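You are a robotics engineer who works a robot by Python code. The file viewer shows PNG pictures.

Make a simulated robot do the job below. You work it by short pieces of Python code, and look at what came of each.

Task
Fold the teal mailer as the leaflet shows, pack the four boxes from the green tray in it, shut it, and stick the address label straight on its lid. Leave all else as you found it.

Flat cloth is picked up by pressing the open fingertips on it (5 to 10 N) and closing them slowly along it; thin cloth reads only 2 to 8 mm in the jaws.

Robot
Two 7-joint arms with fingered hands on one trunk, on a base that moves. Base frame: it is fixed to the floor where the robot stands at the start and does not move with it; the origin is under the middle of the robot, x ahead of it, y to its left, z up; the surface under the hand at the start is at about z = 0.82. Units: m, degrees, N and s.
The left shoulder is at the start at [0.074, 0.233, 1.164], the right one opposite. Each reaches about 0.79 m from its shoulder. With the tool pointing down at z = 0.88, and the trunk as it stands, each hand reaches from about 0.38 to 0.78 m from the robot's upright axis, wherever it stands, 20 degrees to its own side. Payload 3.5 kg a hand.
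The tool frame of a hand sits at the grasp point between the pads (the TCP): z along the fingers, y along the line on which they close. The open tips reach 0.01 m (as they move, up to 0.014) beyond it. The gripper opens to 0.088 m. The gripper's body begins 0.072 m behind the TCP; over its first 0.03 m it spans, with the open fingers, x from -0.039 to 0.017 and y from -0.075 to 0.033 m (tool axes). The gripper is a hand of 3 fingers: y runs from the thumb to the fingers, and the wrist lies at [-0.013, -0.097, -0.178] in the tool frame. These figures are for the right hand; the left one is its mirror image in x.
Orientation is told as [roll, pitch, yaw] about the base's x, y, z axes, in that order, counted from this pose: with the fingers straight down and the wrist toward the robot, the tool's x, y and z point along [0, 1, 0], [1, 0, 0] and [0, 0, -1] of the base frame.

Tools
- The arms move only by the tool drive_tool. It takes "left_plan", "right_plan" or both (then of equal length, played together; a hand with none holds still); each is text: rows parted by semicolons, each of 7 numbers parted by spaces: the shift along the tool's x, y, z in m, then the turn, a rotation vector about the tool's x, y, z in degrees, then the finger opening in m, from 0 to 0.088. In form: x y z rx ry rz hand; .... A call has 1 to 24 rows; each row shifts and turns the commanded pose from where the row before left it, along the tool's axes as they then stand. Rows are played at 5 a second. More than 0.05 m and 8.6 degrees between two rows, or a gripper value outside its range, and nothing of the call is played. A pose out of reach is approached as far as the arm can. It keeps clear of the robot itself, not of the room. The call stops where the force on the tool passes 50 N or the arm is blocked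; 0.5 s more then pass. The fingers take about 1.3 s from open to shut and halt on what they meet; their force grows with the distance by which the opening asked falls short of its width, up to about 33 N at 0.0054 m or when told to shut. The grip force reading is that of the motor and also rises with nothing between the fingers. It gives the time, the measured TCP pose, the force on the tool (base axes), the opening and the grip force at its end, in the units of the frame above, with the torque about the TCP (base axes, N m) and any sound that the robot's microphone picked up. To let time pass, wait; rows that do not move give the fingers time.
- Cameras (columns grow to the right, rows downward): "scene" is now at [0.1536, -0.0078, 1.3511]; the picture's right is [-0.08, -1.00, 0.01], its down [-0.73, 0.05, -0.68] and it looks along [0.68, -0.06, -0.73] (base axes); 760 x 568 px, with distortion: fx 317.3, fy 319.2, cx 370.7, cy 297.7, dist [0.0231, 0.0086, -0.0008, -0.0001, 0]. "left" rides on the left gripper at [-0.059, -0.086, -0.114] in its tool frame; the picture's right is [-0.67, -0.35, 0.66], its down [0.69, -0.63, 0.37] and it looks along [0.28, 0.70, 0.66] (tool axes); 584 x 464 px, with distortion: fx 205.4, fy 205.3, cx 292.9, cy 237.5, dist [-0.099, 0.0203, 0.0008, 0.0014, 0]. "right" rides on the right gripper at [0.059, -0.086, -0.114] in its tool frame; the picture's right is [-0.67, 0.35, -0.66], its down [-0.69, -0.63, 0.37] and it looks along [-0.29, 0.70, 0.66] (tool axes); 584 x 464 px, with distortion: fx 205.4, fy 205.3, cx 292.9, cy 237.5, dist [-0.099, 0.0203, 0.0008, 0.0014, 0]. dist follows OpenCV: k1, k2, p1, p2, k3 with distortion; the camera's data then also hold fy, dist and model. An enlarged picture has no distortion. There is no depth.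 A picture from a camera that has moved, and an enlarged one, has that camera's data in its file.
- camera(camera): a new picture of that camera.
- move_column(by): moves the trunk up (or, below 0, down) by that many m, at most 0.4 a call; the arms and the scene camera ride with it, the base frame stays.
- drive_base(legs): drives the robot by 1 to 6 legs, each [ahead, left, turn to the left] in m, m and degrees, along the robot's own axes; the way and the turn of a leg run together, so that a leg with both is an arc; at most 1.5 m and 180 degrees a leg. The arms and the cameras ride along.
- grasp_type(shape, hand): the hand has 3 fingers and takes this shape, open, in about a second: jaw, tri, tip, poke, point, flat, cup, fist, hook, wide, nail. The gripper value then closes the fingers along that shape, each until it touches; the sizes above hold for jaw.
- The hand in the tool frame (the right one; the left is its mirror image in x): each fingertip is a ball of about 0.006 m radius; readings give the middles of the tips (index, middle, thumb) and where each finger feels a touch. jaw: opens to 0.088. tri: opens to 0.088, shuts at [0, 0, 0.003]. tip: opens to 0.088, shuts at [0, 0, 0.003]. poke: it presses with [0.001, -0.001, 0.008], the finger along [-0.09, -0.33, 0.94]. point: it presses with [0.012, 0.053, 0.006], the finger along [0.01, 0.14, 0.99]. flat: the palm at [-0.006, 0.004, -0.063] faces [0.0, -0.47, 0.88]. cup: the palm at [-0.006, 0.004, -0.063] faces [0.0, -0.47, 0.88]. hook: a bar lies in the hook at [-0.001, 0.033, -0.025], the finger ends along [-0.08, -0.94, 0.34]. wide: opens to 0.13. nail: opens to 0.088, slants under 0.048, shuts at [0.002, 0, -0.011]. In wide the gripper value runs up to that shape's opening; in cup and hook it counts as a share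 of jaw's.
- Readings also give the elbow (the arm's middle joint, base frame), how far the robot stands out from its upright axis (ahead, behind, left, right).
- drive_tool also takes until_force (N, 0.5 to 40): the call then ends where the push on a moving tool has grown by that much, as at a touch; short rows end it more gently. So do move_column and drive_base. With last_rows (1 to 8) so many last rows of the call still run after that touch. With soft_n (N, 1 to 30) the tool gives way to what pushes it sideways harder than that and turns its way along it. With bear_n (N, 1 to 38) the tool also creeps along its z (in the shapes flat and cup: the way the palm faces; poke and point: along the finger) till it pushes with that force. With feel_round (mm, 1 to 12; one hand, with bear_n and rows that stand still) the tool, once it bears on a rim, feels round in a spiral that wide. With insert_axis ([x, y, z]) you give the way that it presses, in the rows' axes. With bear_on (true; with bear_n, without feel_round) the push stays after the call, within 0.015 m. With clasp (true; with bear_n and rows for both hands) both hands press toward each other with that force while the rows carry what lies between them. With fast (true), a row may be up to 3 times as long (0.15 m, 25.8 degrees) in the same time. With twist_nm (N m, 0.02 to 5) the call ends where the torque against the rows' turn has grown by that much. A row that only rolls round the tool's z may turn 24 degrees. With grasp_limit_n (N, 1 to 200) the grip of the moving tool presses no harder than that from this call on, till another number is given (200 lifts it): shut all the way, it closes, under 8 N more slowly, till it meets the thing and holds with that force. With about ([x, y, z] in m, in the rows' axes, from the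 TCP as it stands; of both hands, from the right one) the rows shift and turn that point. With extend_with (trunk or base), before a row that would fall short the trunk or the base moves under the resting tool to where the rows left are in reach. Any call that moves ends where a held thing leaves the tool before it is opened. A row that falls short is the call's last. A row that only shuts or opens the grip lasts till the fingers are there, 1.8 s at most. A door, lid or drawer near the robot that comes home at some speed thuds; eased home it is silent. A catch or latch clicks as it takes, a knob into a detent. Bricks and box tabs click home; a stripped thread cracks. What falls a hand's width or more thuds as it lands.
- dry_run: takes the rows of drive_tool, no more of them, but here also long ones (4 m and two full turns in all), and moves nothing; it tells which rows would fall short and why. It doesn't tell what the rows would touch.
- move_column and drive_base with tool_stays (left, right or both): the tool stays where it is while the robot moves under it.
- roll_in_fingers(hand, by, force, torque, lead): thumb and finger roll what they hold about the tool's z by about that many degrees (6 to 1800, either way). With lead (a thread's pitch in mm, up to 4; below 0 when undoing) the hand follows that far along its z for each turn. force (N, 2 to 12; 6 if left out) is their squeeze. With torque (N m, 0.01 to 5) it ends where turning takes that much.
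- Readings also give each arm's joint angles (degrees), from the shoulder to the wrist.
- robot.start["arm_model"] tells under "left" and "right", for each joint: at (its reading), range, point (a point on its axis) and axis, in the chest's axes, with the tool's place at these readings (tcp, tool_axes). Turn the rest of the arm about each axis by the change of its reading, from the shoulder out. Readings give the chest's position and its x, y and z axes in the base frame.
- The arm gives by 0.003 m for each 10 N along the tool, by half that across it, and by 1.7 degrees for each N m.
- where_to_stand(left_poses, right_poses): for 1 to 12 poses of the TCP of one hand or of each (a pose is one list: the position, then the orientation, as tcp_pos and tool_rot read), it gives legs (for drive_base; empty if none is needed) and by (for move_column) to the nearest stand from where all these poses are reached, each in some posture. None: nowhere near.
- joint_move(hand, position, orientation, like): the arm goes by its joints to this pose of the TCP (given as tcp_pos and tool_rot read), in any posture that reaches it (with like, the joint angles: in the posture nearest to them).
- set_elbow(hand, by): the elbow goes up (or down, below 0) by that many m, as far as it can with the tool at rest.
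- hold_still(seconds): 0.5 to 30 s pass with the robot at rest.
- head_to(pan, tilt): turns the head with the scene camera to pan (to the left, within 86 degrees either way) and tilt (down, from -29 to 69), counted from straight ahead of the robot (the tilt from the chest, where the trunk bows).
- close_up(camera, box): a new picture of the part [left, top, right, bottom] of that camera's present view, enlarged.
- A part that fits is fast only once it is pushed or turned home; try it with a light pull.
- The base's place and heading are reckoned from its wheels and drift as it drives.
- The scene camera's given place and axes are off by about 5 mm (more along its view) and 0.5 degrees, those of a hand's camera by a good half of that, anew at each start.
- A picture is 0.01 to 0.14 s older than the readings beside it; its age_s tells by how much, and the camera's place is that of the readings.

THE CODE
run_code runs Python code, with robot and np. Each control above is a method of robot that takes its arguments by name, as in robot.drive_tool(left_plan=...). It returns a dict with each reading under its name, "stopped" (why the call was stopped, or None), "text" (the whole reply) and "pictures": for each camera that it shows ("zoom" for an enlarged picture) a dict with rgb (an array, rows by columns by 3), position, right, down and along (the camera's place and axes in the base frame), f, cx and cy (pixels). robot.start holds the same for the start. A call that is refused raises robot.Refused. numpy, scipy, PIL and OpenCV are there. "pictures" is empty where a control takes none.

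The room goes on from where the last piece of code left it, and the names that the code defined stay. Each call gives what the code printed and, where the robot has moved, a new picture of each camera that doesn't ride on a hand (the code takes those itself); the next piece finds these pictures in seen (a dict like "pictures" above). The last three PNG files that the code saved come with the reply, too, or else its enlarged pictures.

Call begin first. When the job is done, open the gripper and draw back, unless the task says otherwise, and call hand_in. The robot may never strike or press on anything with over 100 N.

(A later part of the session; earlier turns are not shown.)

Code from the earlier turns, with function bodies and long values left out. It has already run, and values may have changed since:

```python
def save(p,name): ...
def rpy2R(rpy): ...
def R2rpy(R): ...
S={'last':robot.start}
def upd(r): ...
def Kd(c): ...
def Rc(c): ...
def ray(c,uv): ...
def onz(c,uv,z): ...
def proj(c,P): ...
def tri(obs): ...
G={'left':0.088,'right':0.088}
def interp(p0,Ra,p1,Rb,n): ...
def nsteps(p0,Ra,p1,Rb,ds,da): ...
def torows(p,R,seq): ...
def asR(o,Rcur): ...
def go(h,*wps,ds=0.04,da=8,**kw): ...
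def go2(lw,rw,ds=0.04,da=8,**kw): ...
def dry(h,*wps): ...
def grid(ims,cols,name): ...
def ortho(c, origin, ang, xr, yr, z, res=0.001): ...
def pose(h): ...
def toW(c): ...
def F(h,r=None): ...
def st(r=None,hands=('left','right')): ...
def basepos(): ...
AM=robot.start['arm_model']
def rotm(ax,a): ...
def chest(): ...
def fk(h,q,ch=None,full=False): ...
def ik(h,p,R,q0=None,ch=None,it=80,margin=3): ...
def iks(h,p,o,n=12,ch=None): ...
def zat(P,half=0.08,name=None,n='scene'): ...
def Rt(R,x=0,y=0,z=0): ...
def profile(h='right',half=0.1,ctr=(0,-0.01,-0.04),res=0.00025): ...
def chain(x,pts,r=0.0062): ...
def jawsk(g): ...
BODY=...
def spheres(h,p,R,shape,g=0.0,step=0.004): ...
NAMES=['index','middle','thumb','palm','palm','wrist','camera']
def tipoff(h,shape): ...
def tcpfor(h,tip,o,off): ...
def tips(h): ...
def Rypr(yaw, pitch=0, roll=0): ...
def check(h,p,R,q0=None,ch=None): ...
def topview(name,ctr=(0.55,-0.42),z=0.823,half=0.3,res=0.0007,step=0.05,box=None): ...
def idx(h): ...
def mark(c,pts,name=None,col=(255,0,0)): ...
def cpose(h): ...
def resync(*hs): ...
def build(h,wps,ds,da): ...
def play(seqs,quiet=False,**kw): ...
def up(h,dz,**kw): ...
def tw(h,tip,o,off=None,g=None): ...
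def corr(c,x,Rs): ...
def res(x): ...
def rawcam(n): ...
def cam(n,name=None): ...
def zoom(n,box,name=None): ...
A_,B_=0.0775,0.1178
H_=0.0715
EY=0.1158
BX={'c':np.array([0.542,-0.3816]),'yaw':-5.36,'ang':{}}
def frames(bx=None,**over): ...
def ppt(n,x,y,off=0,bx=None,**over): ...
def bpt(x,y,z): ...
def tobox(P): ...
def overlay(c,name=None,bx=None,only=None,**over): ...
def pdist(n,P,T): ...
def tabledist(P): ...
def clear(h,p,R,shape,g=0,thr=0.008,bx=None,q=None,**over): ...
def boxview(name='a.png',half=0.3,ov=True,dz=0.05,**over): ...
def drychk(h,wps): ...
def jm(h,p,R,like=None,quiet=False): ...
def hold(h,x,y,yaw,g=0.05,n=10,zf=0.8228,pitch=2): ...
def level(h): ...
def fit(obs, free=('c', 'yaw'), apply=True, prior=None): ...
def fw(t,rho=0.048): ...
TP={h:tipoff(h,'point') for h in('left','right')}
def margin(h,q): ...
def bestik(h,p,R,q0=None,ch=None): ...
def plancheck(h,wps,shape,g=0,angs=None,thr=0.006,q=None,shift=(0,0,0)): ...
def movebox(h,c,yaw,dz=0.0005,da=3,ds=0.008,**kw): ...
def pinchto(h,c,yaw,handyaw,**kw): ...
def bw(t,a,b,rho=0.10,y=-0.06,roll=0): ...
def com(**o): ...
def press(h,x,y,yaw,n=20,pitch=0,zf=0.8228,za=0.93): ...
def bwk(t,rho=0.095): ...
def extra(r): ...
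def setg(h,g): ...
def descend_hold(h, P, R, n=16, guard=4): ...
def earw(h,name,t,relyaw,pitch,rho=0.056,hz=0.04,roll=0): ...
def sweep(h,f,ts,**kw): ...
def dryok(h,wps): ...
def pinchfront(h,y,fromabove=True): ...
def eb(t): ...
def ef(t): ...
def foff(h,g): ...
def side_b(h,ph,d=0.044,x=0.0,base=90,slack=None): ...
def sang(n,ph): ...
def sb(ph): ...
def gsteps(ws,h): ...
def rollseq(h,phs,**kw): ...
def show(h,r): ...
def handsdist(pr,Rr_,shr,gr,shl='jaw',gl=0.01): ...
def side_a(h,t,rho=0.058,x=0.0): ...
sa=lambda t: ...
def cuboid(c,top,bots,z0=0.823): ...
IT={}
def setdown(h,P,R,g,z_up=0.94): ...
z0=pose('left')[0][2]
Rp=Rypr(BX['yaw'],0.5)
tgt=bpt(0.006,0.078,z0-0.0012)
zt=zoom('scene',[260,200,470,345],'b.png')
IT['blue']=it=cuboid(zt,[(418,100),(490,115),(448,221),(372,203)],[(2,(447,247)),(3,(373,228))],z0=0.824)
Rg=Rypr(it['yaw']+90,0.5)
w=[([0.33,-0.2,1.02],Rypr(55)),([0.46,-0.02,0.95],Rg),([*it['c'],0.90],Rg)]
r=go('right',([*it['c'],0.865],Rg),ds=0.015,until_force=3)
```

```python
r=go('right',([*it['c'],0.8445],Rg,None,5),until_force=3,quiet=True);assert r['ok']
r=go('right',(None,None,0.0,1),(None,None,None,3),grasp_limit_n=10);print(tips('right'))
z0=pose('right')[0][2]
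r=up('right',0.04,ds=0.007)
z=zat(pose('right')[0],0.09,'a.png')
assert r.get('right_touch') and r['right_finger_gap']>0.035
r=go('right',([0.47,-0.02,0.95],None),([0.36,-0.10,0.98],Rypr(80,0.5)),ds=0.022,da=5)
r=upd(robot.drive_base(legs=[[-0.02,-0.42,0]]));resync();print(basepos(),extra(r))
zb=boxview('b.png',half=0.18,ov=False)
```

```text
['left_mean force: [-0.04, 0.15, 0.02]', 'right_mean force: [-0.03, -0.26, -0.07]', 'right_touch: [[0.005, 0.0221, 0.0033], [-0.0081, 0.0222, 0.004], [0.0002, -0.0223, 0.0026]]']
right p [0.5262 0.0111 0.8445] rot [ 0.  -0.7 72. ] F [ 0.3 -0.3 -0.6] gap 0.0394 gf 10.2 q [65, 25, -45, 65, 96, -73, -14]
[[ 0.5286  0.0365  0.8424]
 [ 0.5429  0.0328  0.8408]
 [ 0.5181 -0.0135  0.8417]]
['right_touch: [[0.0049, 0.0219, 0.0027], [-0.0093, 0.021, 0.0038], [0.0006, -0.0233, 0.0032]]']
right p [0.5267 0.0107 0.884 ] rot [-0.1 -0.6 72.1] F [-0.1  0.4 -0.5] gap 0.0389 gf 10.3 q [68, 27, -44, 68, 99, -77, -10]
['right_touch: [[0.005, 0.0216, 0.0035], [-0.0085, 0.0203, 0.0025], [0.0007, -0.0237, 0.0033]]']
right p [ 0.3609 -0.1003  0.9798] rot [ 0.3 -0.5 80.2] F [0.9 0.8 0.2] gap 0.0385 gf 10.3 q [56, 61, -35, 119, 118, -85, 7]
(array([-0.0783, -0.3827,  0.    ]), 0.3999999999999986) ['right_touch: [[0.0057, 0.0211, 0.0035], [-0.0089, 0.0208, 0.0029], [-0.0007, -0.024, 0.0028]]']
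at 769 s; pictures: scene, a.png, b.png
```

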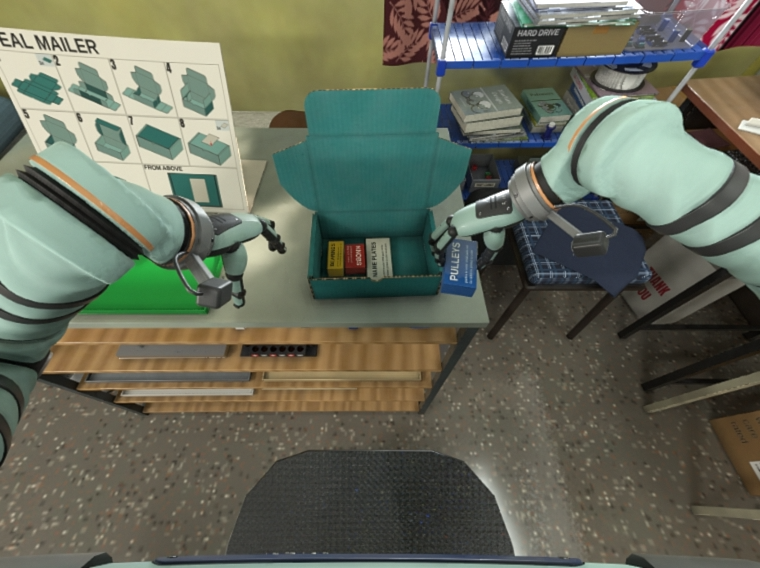

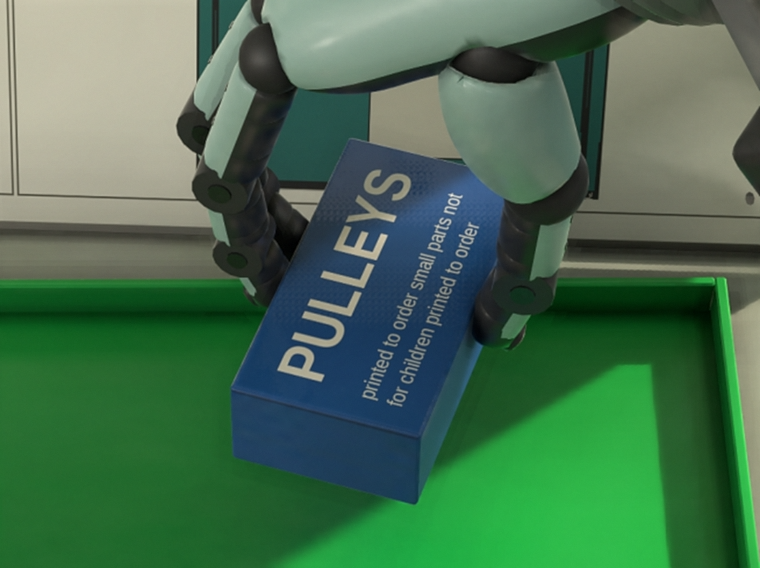

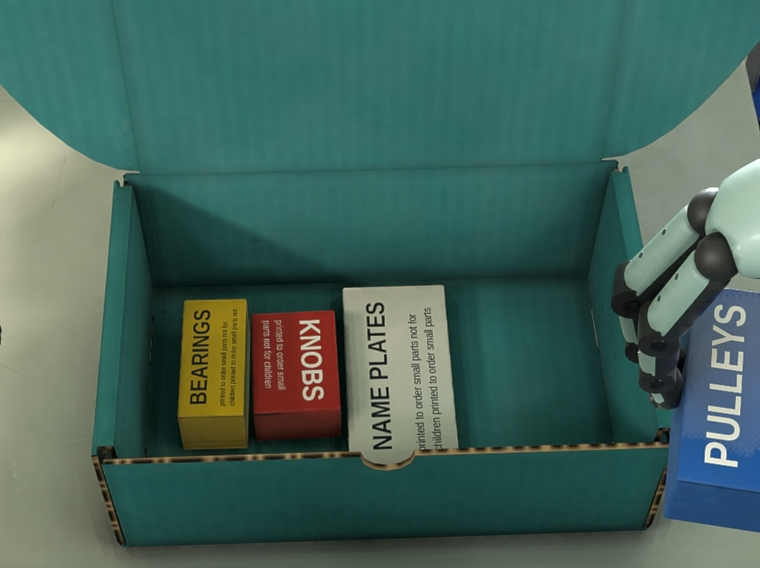

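```python
fit([(zb,'front',-A_-H_,-EY,(666,444),-0.001),(zb,'front',-A_-H_,EY,(104,461),-0.001),(zb,'back',A_+H_,-EY,(616,159)),(zb,'back',A_+H_,EY,(125,173)),(zb,'floor',A_,-0.111,(588,278),0.001),(zb,'floor',A_,0.111,(153,288),0.001),(zb,'floor',-0.0795,-EY,(644,529),-0.001),(zb,'floor',-0.0795,EY,(128,546),-0.001)],('c','yaw','front','back'))
wy=tobox(onz(zb,(443,285),0.8345));print('white',wy,tobox(onz(zb,(457,445),0.8345)),'yellow',tobox(onz(zb,(184,300),0.849)),tobox(onz(zb,(178,418),0.849)))
Rp=Rypr(90+BX['yaw'],0.5)
tgt=bpt(0.004,wy[1]-0.0225-0.005,z0-0.0012)
plancheck('right',[(tgt,Rp)],'jaw',0.052,q=S['last']['right_joint angles'])
w=[(tgt+[0,0,0.11],Rp)]
assert dryok('right',w+[(tgt,Rp)])
r=go('right',*w,ds=0.022,da=5);assert r['ok']
r=go('right',(tgt+[0,0,0.02],Rp),ds=0.012,until_force=3)
zat(bpt(0,-0.05,0.84),0.1,'a.png');zat(bpt(0.0,-0.05,0.845),0.07,'b.png','right');
```

```text
fit [ 0.4606 -0.3891] 2.6 {'front': np.float64(87.8), 'back': np.float64(84.7), 'lid': 0, 'earBR': np.float64(90.5), 'earFR': 89, 'earBL': 89, 'earFL': 88, 'outL': 90, 'spL': 90.0, 'inL': 90.0, 'outR': 90, 'spR': 90.0, 'inR': 90.0} res [ 1.8 -0.4 -0.9  0.   0.1  0.  -0.1 -0.1 -0.2 -2.8  0.8 -1.3 -1.9  2.1  0.4  1.9]
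white [ 0.0612 -0.035   0.8345] [-0.037  -0.0349  0.8345] yellow [0.0433 0.0917 0.849 ] [-0.0275  0.0921  0.849 ]
0 e0.000 [60, 31, -41, 70, 112, -88, -32] elb [ 0.25 -0.71  1.01] ['thumb-spR 5', 'thumb-inR 5']
['right_touch: [[0.0058, 0.0222, 0.0027], [-0.0107, 0.0209, 0.004], [-0.0001, -0.0228, 0.003]]']
right p [ 0.4683 -0.4489  0.9533] rot [ 0.  -0.4 92.7] F [-0.6  1.  -0.9] gap 0.0379 gf 10.0 q [70, 38, -42, 78, 122, -95, -18]
['right_touch: [[0.005, 0.0225, 0.003], [-0.0091, 0.0218, 0.0038], [-0.0019, -0.0233, 0.0013]]']
right p [ 0.4686 -0.4486  0.8629] rot [-0.1 -0.4 92.6] F [-0.3  0.2 -1. ] gap 0.0389 gf 10.0 q [62, 33, -43, 73, 114, -88, -28]
at 775 s; pictures: scene, a.png, b.png
```

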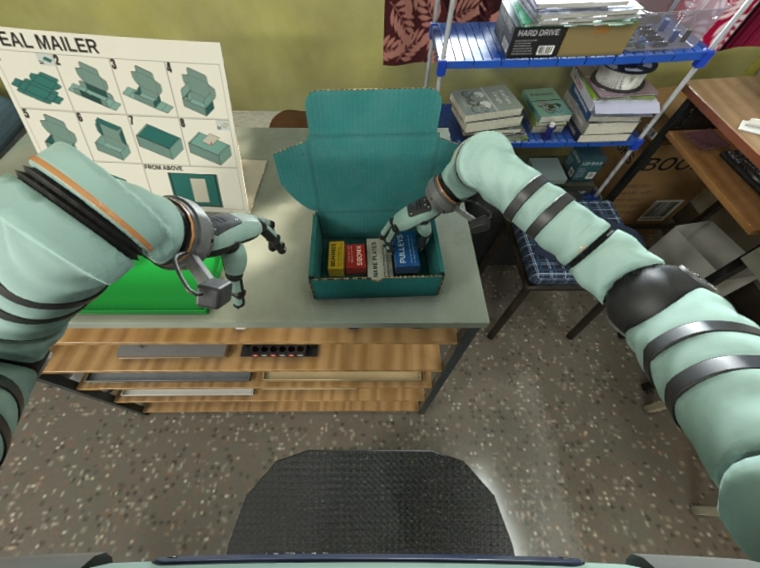

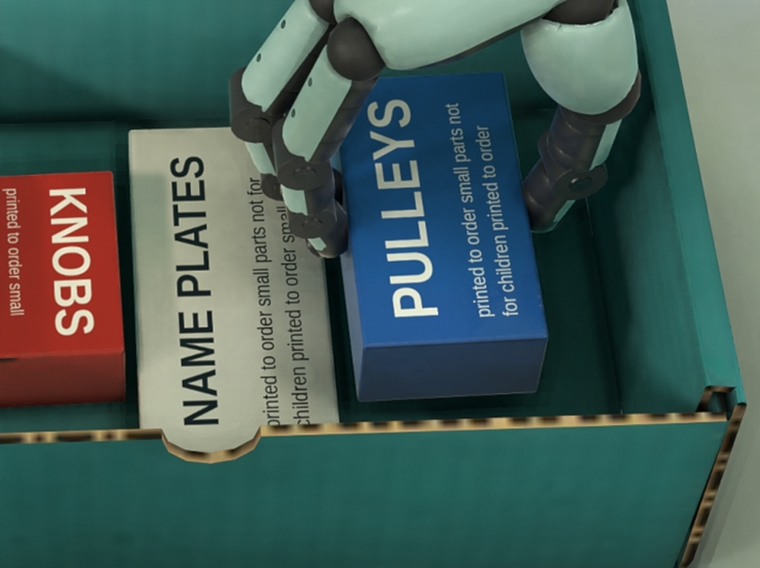

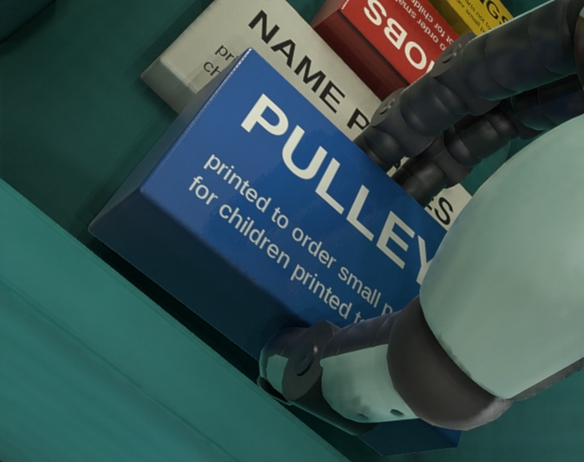

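```python
print(tgt, pose('right'))
setdown('right', tgt-np.array([0,0,0.004]), Rp, 0.052, 0.95)
st()
zat(bpt(0,0,0.86),0.2,'a.png')
```

```text
[ 0.4675 -0.4514  0.8433] (array([ 0.4686, -0.4486,  0.8629]), array([[-0.999 , -0.0454,  0.0014],
       [-0.0454,  0.9989,  0.0071],
       [-0.0017,  0.007 , -1.    ]]))
['right_touch: [[0.0049, 0.0219, 0.0049], [-0.0088, 0.0218, 0.0028], [-0.0007, -0.0231, 0.002]]', "stopped in row 5 (right hand): the force on the tool changed by as much as was asked; the commanded pose now lies on the row's line, as far along as the tool got"]
down at [ 0.0061 -0.0607  0.8443] [-0.3387 -0.292  -0.9   ]
0.0522 None
None
left p [ 0.3039 -0.2372  1.0055] rot [  0.    0.2 -21.2] F [-0.1  0.7  0.2] gap 0.0794 gf 0.0 q [48, 46, -20, 144, 108, -140, 104]
right p [ 0.4678 -0.4505  0.951 ] rot [-0.2 -0.5 92.6] F [-0.2 -0.1 -0.8] gap 0.0522 gf 0.1 q [70, 38, -42, 78, 122, -94, -18]
at 780 s; pictures: scene, a.png
```

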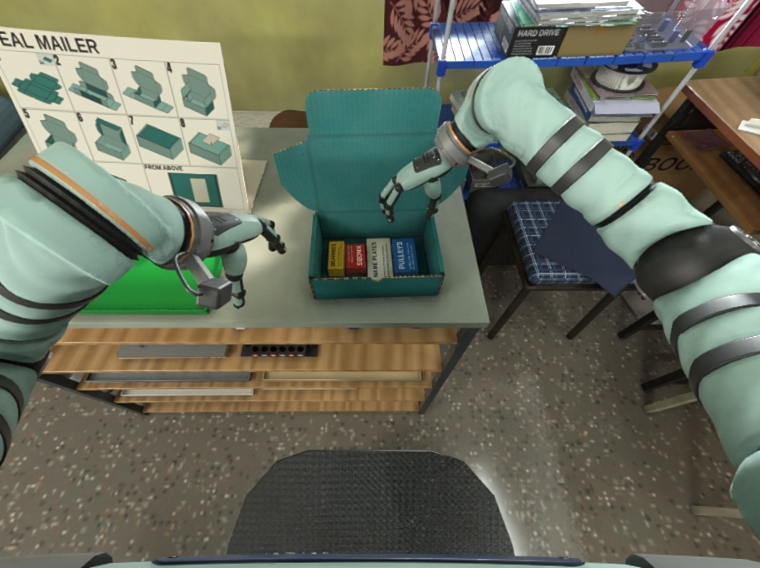

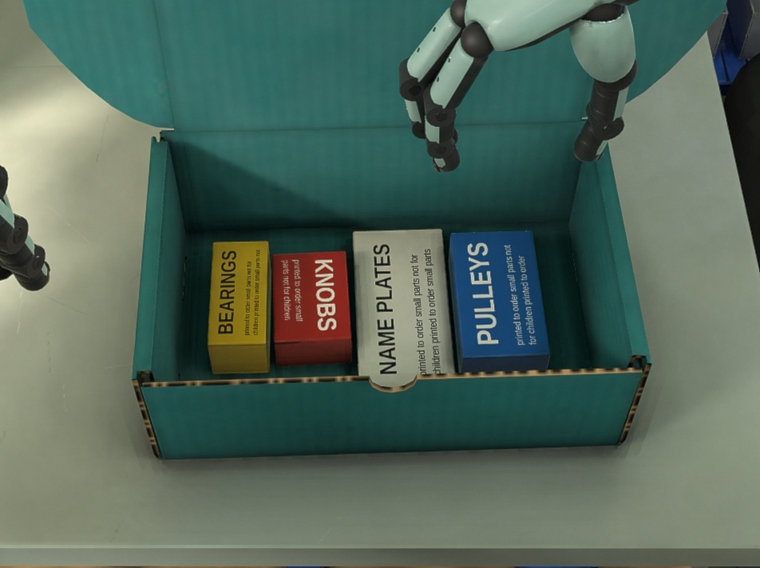

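```python
zoom('scene',[20,105,240,215],'a.png')
boxview('b.png',0.3,True,0.12)
```

```text
at 780 s; pictures: a.png, b.png
```

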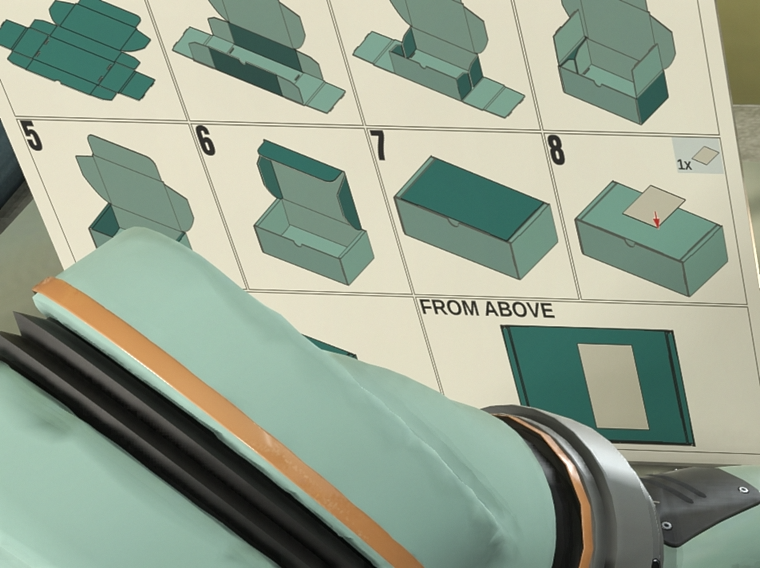

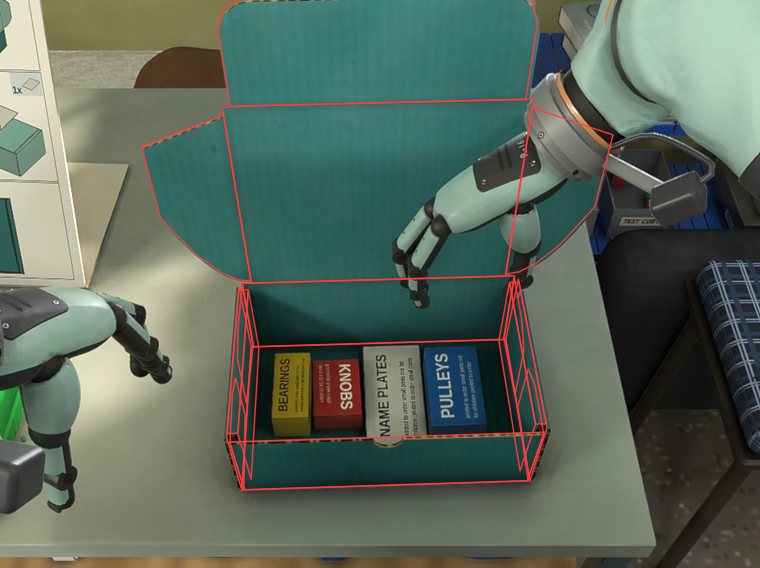

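```python
yb=BX['yaw']
def wingtip(side,a,s=0.105,d=0.047,off=-0.0076,**o):
    sg=1 if side=='L' else -1
    return ppt('wing'+side,0.149+s,sg*(0.108+d),off,**{'wing'+side:a},**o)
RL=Rypr(yb,-4);PL=ppt('tuck',0.298+0.028,-0.055,0)
print(PL)
plancheck('left',[(PL+[0,0,0.08],RL),(PL,RL)],'jaw',0.035)
RR=Rypr(yb+85,35)
As=[-15,0,30,60,90,110]
w=[tw('right',wingtip('R',a),RR,TP['right']) for a in As]
plancheck('right',w,'point',0,[{'wingR':max(a,0)} for a in As])
def hd(hr,pr,Rr_,shr,gr,pl,Rl_,shl,gl):
    a,la=spheres('right',pr,Rr_,shr,gr);b,lb=spheres('left',pl,Rl_,shl,gl)
    D=np.linalg.norm(a[:,None,:3]-b[None,:,:3],axis=-1)-a[:,None,3]-b[None,:,3];i,j=np.unravel_index(D.argmin(),D.shape);return round(D.min(),3),NAMES[la[i]],NAMES[lb[j]]
for x in w: print(hd('right',x[0],x[1],'point',0,PL,RL,'jaw',0.003))
print(chest()[0],basepos())
```

```text
[ 0.5634 -0.4395  1.0689]
0 e0.000 [116, 9, -59, 28, 95, -102, 76] elb [ 0.26 -0.26  1.25] []
1 e0.000 [106, 13, -63, 43, 90, -98, 84] elb [ 0.28 -0.23  1.2 ] []
0 e0.030 [86, 31, -111, 5, -15, 112, 39] elb [ 0.29 -0.7   1.13] []
1 e0.021 [86, 34, -109, 8, -17, 112, 39] elb [ 0.28 -0.71  1.13] ['index-wingR -1']
2 e0.000 [85, 33, -111, 6, -19, 117, 37] elb [ 0.29 -0.68  1.1 ] ['index-wingR -2']
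3 e0.000 [95, 48, -123, 44, 2, 93, 38] elb [ 0.27 -0.74  1.17] ['index-wingR -2']
4 e0.000 [98, 50, -123, 53, 5, 85, 39] elb [ 0.27 -0.75  1.19] ['index-wingR -2']
5 e0.000 [98, 49, -123, 55, 7, 82, 40] elb [ 0.27 -0.74  1.19] ['index-wingR -2']
(np.float64(0.1), 'index', 'index')
(np.float64(0.102), 'index', 'index')
(np.float64(0.103), 'index', 'index')
(np.float64(0.097), 'index', 'thumb')
(np.float64(0.084), 'index', 'thumb')
(np.float64(0.072), 'index', 'thumb')
[-0.0642 -0.3858  1.1492] (array([-0.0782, -0.3826,  0.    ]), 0.3999999999999986)
at 780 s; pictures: none, as the robot has not moved
```

```python
r=go('right',([0.44,-0.46,1.02],Rypr(yb+88,0)),([0.40,-0.64,1.04],Rypr(yb+80,15)),quiet=True);print(r['ok'])
r=upd(robot.grasp_type(shape='point',hand='right'));G['right']=0.088;resync('right')
r=upd(robot.drive_base(legs=[[0.07,0,0]]));resync('left');resync('right');print(r['stopped'],basepos())
st()
print(idx('right'))
plancheck('left',[(PL+[0,0,0.08],RL),(PL,RL)],'jaw',0.035)
for yw,pt in [(85,35),(70,30),(60,20)]:
    RR=Rypr(yb+yw,pt)
    w=[tw('right',wingtip('R',a),RR,TP['right']) for a in As]
    plancheck('right',w,'point',0,[{'wingR':max(a,0)} for a in As],q=S['last']['right_joint angles'])
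boxview('b.png',0.3,True,0.12)
```

```text
True
None (array([-0.0125, -0.3864,  0.    ]), 0.5)
left p [ 0.3767 -0.238   1.0043] rot [ -0.1   0.5 -21.2] F [ 0.9 -0.9  0.6] gap 0.0794 gf 0.1 q [48, 46, -20, 144, 108, -140, 104]
right p [ 0.4714 -0.6402  1.0388] rot [  0.4 -14.9  82.7] F [-0.9 -0.1  0.1] gap 0.0806 gf 0.0 q [47, 71, -18, 97, 148, -93, -24]
[0.0112 0.0523 0.0003]
0 e0.000 [114, 24, -67, 66, 108, -112, 104] elb [ 0.35 -0.18  1.26] []
1 e0.000 [106, 24, -70, 74, 100, -105, 107] elb [ 0.36 -0.17  1.22] []
0 e0.000 [60, 41, -22, 51, 152, -102, -49] elb [ 0.31 -0.77  1.04] []
1 e0.000 [57, 43, -21, 56, 152, -101, -48] elb [ 0.3  -0.78  1.03] ['index-wingR -1']
2 e0.000 [51, 46, -20, 67, 151, -96, -46] elb [ 0.28 -0.8   1.02] ['index-wingR -2']
3 e0.000 [48, 47, -19, 76, 149, -92, -44] elb [ 0.26 -0.81  1.01] ['index-wingR -2']
4 e0.000 [46, 47, -20, 81, 146, -87, -42] elb [ 0.26 -0.81  1.  ] ['index-wingR -2']
5 e0.000 [47, 45, -20, 82, 143, -85, -42] elb [ 0.26 -0.8   1.  ] ['index-wingR -2']
0 e0.000 [48, 48, -18, 77, 133, -79, -38] elb [ 0.26 -0.81  1.02] ['thumb-wingR 2']
1 e0.000 [46, 49, -17, 80, 133, -78, -37] elb [ 0.25 -0.82  1.01] ['index-wingR -4']
2 e0.000 [42, 52, -16, 88, 132, -75, -35] elb [ 0.23 -0.83  1.01] ['index-wingR -1']
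3 e0.000 [39, 53, -16, 95, 130, -72, -32] elb [ 0.22 -0.84  1.01] ['index-wingR -2']
4 e0.000 [39, 53, -17, 99, 126, -68, -29] elb [ 0.22 -0.84  1.  ] ['index-wingR -2']
5 e0.000 [40, 52, -19, 100, 123, -67, -27] elb [ 0.23 -0.83  1.  ] ['index-wingR -2']
0 e0.000 [49, 55, -24, 89, 118, -70, -19] elb [ 0.25 -0.83  1.04] ['index-wingR 6', 'thumb-wingR -3']
1 e0.000 [47, 57, -23, 92, 118, -69, -18] elb [ 0.24 -0.84  1.04] ['index-wingR -4']
2 e0.000 [43, 60, -22, 99, 117, -67, -16] elb [ 0.23 -0.86  1.04] ['index-wingR -1']
3 e0.000 [41, 61, -22, 105, 114, -65, -12] elb [ 0.22 -0.86  1.04] ['index-wingR -2']
4 e0.000 [42, 61, -24, 109, 110, -63, -7] elb [ 0.22 -0.86  1.04] ['index-wingR -2']
5 e0.000 [44, 60, -25, 110, 107, -62, -4] elb [ 0.23 -0.85  1.04] ['index-wingR -2']
at 785 s; pictures: scene, b.png
```

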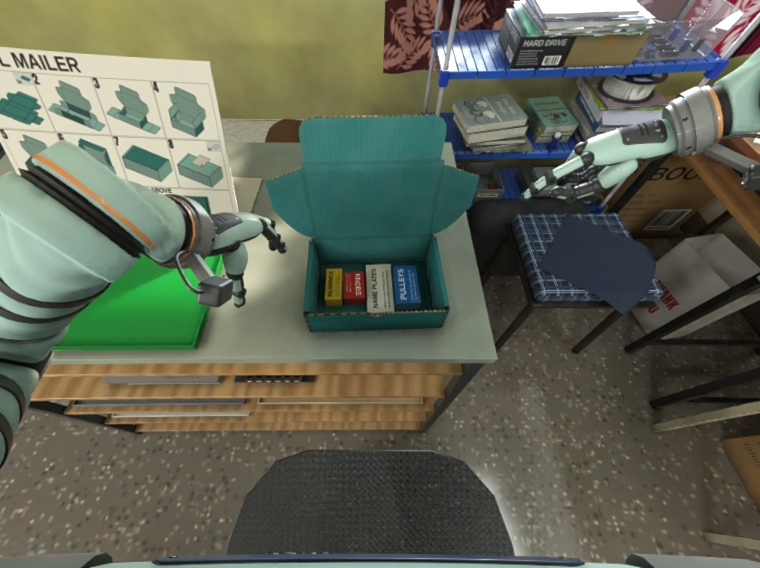

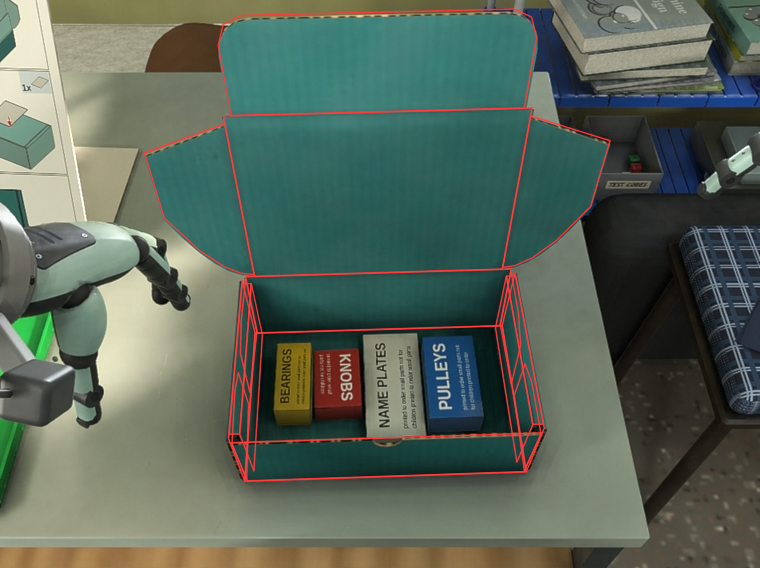

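```python
print(AM['left']['rg'].tolist())
r=upd(robot.move_column(by=0.08));resync('left');resync('right');print(r['stopped'],chest()[0]);st()
plancheck('left',[(PL+[0,0,0.07],RL),(PL,RL)],'jaw',0.035,q=S['last']['left_joint angles'])
w=[(np.array([0.42,-0.27,1.15]),Rypr(-15,0),0.04),(PL+[0,0,0.075],RL,0.04)]
print(dryok('left',w+[(PL,RL)]))
```

```text
[[-66.0, 170.0], [-23.0, 147.0], [-147.0, 147.0], [2.0, 144.0], [-164.0, 164.0], [-164.0, 164.0], [-172.0, 172.0]]
None [-0.019  -0.3876  1.233 ]
left p [ 0.3727 -0.2373  1.0848] rot [  0.    0.3 -21.1] F [ 0.3 -0.1 -0.1] gap 0.0794 gf 0.1 q [66, 70, -51, 140, 89, -94, 92]
right p [ 0.4667 -0.64    1.119 ] rot [  0.4 -15.1  82.6] F [ 0.3  0.7 -1.1] gap 0.0806 gf 0.1 q [47, 66, -23, 90, 148, -95, -25]
0 e0.000 [96, 18, -62, 65, 91, -106, 100] elb [ 0.34 -0.19  1.27] []
1 e0.000 [90, 16, -66, 67, 83, -100, 100] elb [ 0.34 -0.18  1.23] []
True
at 787 s; pictures: scene
```

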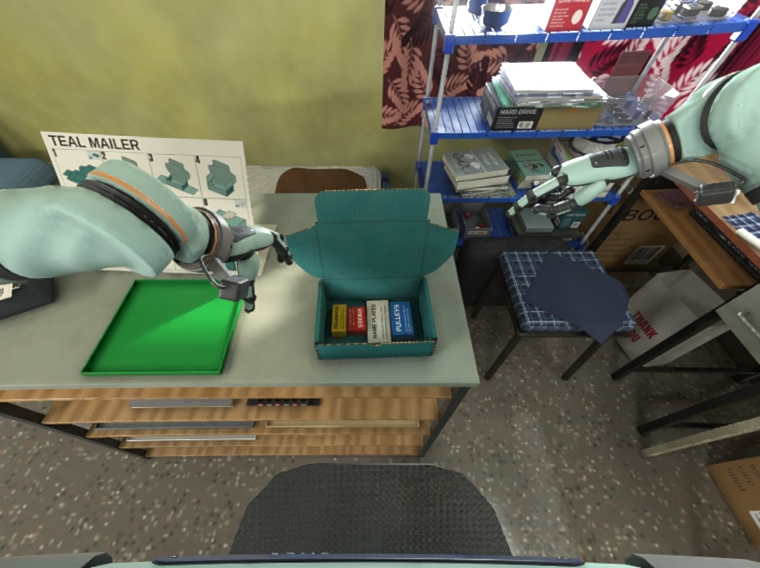

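```python
r=go('left',*w,quiet=True,grasp_limit_n=200);print(r['ok'])
st()
c=cam('left');overlay(c,'a.png',only=['lid','tuck','wingL','wingR'])
r=go('left',(PL,RL),ds=0.012,until_force=3,quiet=True);print(r['ok'],F('left'),r.get('left_touch'))
c=cam('left');overlay(c,'b.png',only=['lid','tuck','wingL','wingR'])
```

```text
True
left p [ 0.563  -0.4404  1.1455] rot [0.1 4.1 2.4] F [-0.2  0.  -0.8] gap 0.0406 gf 0.1 q [99, 19, -65, 66, 94, -105, 100]
right p [ 0.4678 -0.6385  1.1195] rot [  0.3 -15.   82.6] F [ 0.2 -0.4  0.4] gap 0.0806 gf 0.1 q [47, 66, -22, 91, 147, -95, -25]
True [-0.1682 -0.5583 -0.6   ] None
at 793 s; pictures: scene, a.png, b.png
```

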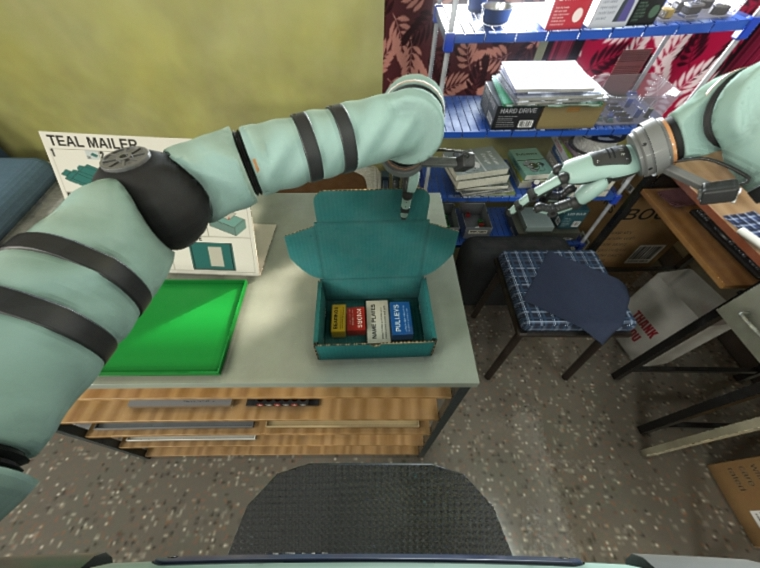

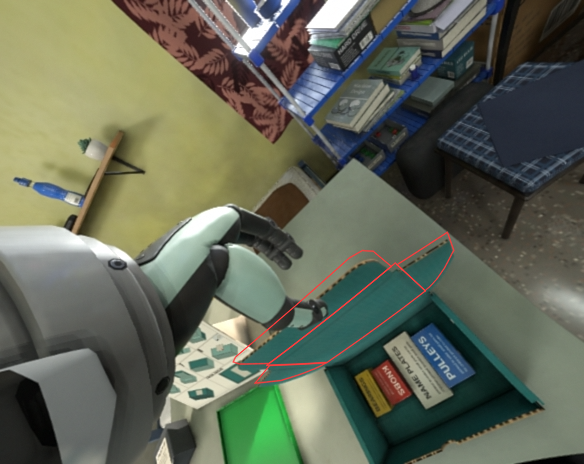

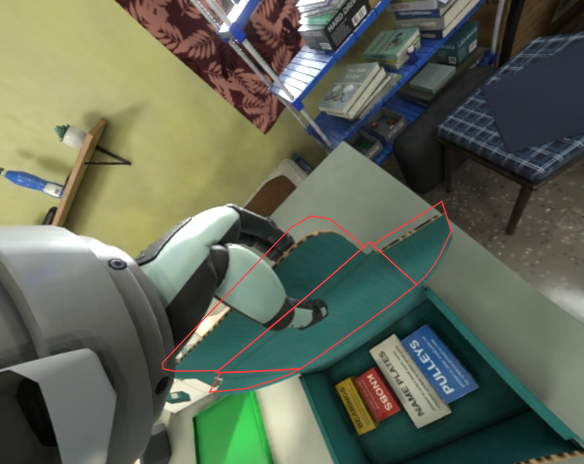

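```python
PL2=PL+np.array([-0.004,0,0])
r=go('left',(PL2,RL),(None,None,0.0,1),(None,None,None,2),quiet=True);print(r['ok'],F('left'),r.get('left_touch'),r['left_finger_gap'],r['left_finger_force'])
RR=Rypr(yb+78,33)
p0=wingtip('R',-20)
w=[tw('right',p0+np.array([0.0,-0.06,0.05]),RR,TP['right']),tw('right',p0,RR,TP['right'])]
print(dryok('right',w))
r=go('right',w[0],quiet=True);print(r['ok'])
r=go('right',w[1],ds=0.015,until_force=3,quiet=True);print(r['ok'],r.get('right_touch'))
st()
boxview('b.png',0.3,True,0.12)
c=cam('right');overlay(c,'a.png',only=['lid','tuck','wingL','wingR'])
```

```text
True [ 0.292  -0.3387 -0.7   ] [[-0.0054, -0.0008, 0.003], [0.0097, -0.0007, 0.0016], [0.0006, -0.0038, 0.0022]] 0.0 33.5
True
True
True None
left p [ 0.5608 -0.44    1.0682] rot [-0.   3.9  3. ] F [-0.2 -1.   0.4] gap 0.0 gf 33.0 q [92, 18, -69, 69, 86, -99, 103]
right p [ 0.5889 -0.5764  0.9664] rot [ -0.2 -33.   80.6] F [ 0.  -0.2  0.3] gap 0.0806 gf 0.1 q [53, 30, -12, 39, 135, -99, -58]
at 801 s; pictures: scene, b.png, a.png
```

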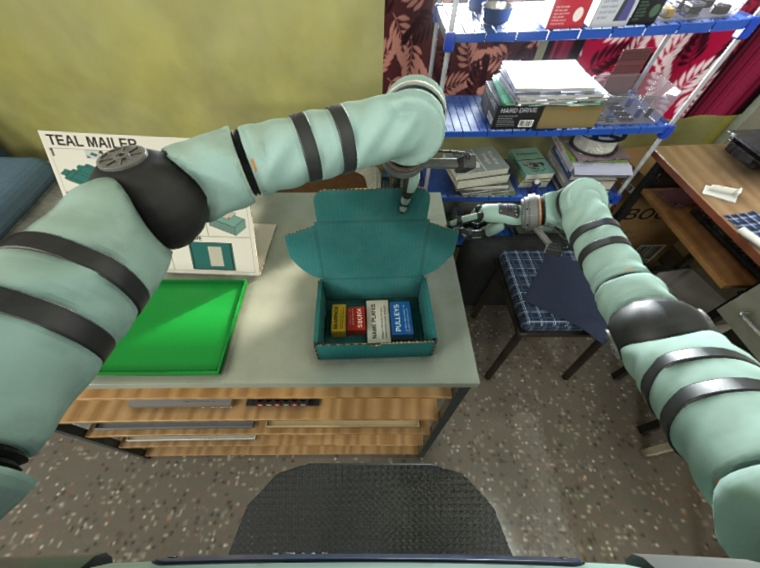

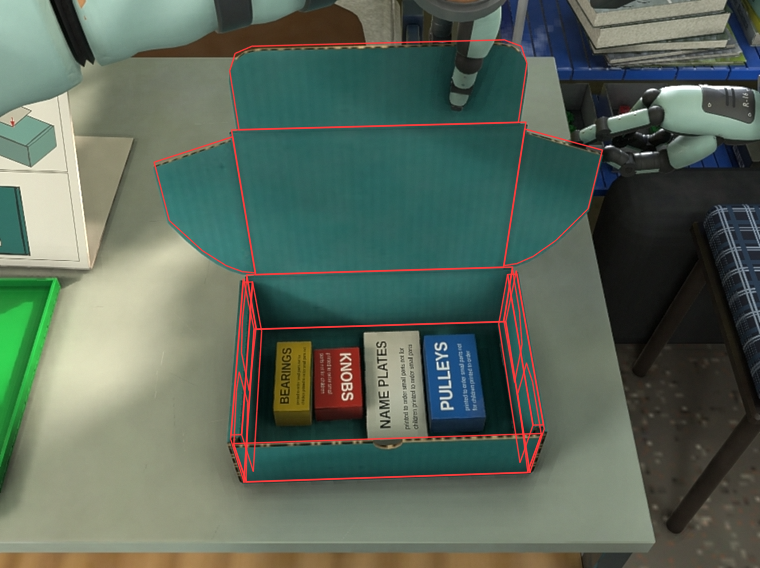

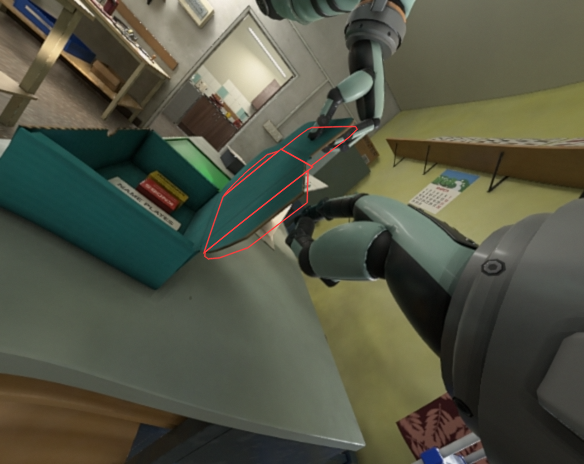

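```python
f=lambda a: tw('right',wingtip('R',a,d=0.045),RR,TP['right'])
sweep('right',f,[-10,0,10,20,30,40,50],until_force=8)
print(F('left'))
boxview('b.png',0.3,True,0.12,wingR=50)
```

```text
50 F [ 1.2 -0.8  0.5] [[0.0178, 0.0517, -0.0139], None, None] [ 0.0627 -0.1411  1.0002] [39, 35, -11, 66, 133, -93, -49]
[-0.3423  0.9449 -0.1   ]
at 805 s; pictures: scene, b.png
```

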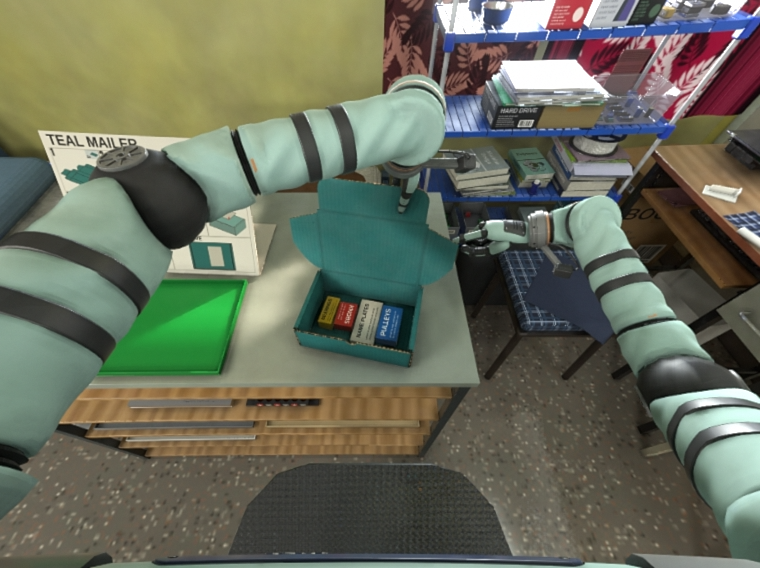

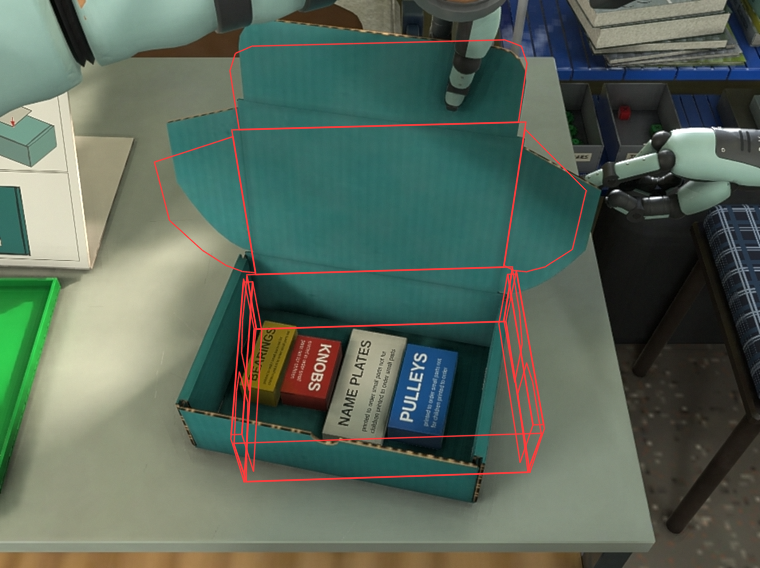

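```python
p,R=cpose('right')
r=go('right',(p+[0.01,-0.04,0.0],R),(p+[-0.03,-0.10,0.05],R),quiet=True)
r=go('left',(None,Rt(RL,0,0,-22)),da=4,quiet=True,until_force=8);print(r['ok'],F('left'))
boxview('b.png',0.3,True,0.12)
st()
```

```text
True [0.7756 0.1962 0.4   ]
left p [ 0.5607 -0.4403  1.0686] rot [ 1.3  3.7 24.7] F [0.8 0.2 0.4] gap 0.0 gf 32.8 q [96, 11, -72, 59, 93, -112, 126]
right p [ 0.5038 -0.6736  1.0211] rot [ -0.1 -32.8  80.6] F [ 0.9 -1.1 -0.6] gap 0.0 gf 0.0 q [36, 48, -6, 69, 148, -104, -43]
at 808 s; pictures: scene, b.png
```

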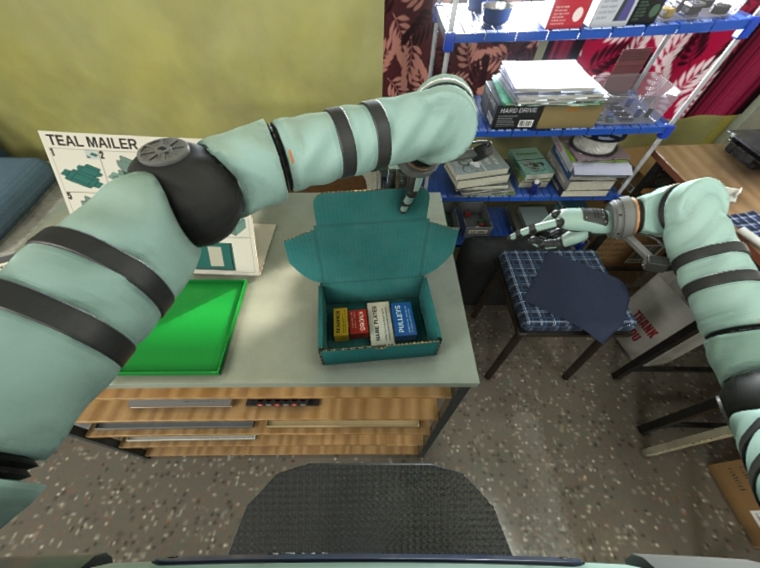

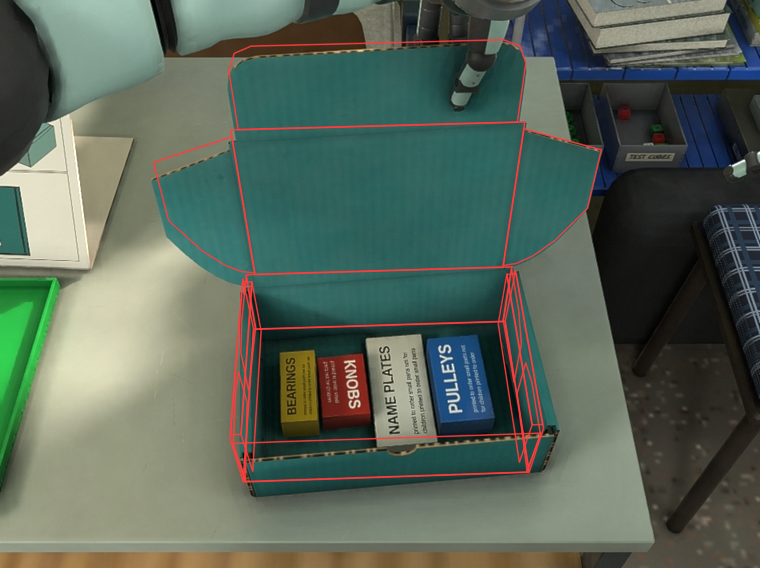

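```python
r=go('left',(None,Rt(RL,0,0,-8)),da=5,quiet=True)
setg('left',0.04)
up('left',0.075,ds=0.02,quiet=True)
r=go('left',([0.42,-0.25,1.15],Rypr(-10,0),0.034),([0.37,-0.2,1.05],Rypr(-10,0)),quiet=True);print(r['ok'])
r=upd(robot.grasp_type(shape='jaw',hand='right'));G['right']=0.088;resync('right')
z=zat(bpt(0.03,0,0.93),0.24);save(z,'a.png')
```

```text
True
at 815 s; pictures: scene, a.png
```

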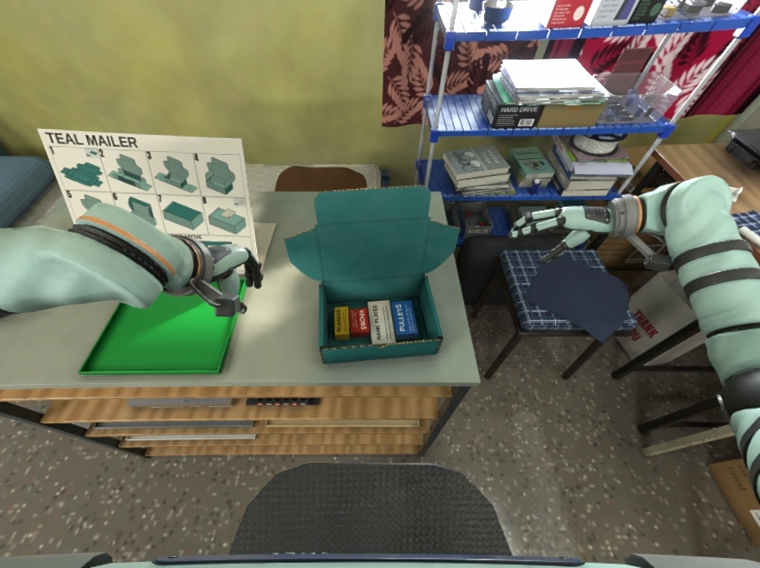

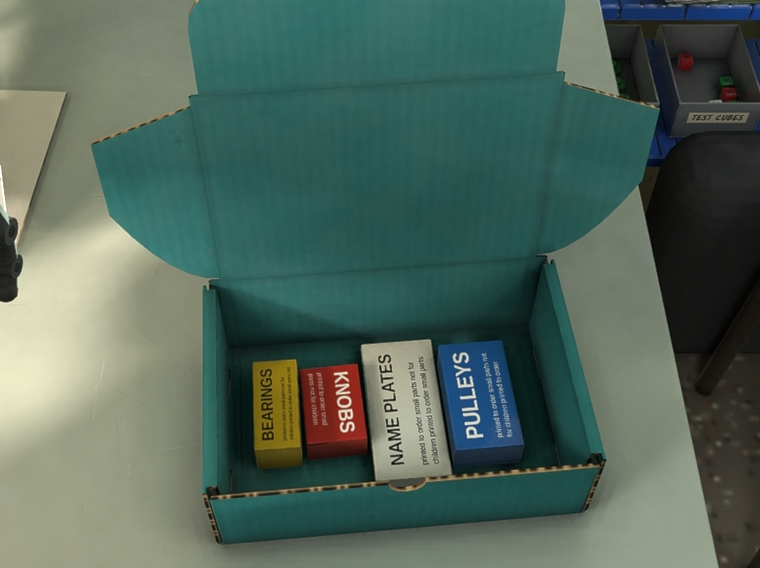

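```python
obs=[(z,'floor',-0.079,0.116,np.array([221,543]),-0.0014),(z,'floor',-0.079,-0.116,np.array([584,512]),-0.0014),
(z,'lid',0.298,0.108,np.array([190,96])),(z,'lid',0.298,-0.108,np.array([564,71])),
(z,'wingL',0.271,0.17,np.array([92,145])),(z,'wingR',0.271,-0.17,np.array([659,106])),
(z,'wingL',0.213,0.17,np.array([110,216])),(z,'wingR',0.213,-0.17,np.array([641,181]))]
fit(obs,('c','yaw','lid','wingL','wingR'))
overlay(z,'a.png')
print(BODY,NAMES)
```

```text
fit [ 0.4564 -0.3957] 6.0 {'front': np.float64(87.8), 'back': np.float64(84.7), 'lid': np.float64(1.1), 'earBR': np.float64(90.5), 'earFR': 89, 'earBL': 89, 'earFL': 88, 'outL': 90, 'spL': 90.0, 'inL': 90.0, 'outR': 90, 'spR': 90.0, 'inR': 90.0, 'wingL': np.float64(3.2), 'wingR': np.float64(3.9)} res [ 2.5  0.4 -2.8  0.3 -0.  -0.2 -0.3  0.2 -1.1 -0.6  0.9  0.3  0.2  0.5  0.7 -0.8]
[[(0.006, 0.02, -0.073, 0.011), (0.003, -0.04, -0.106, 0.016)], [(-0.012, 0.02, -0.073, 0.011), (-0.015, -0.04, -0.106, 0.016)], [(-0.013, -0.062, -0.131, 0.033), (-0.013, -0.097, -0.178, 0.05)], [(0.02, -0.075, -0.125, 0.012), (0.062, -0.091, -0.12, 0.022)]] ['index', 'middle', 'thumb', 'palm', 'palm', 'wrist', 'camera']
at 815 s; pictures: a.png
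```

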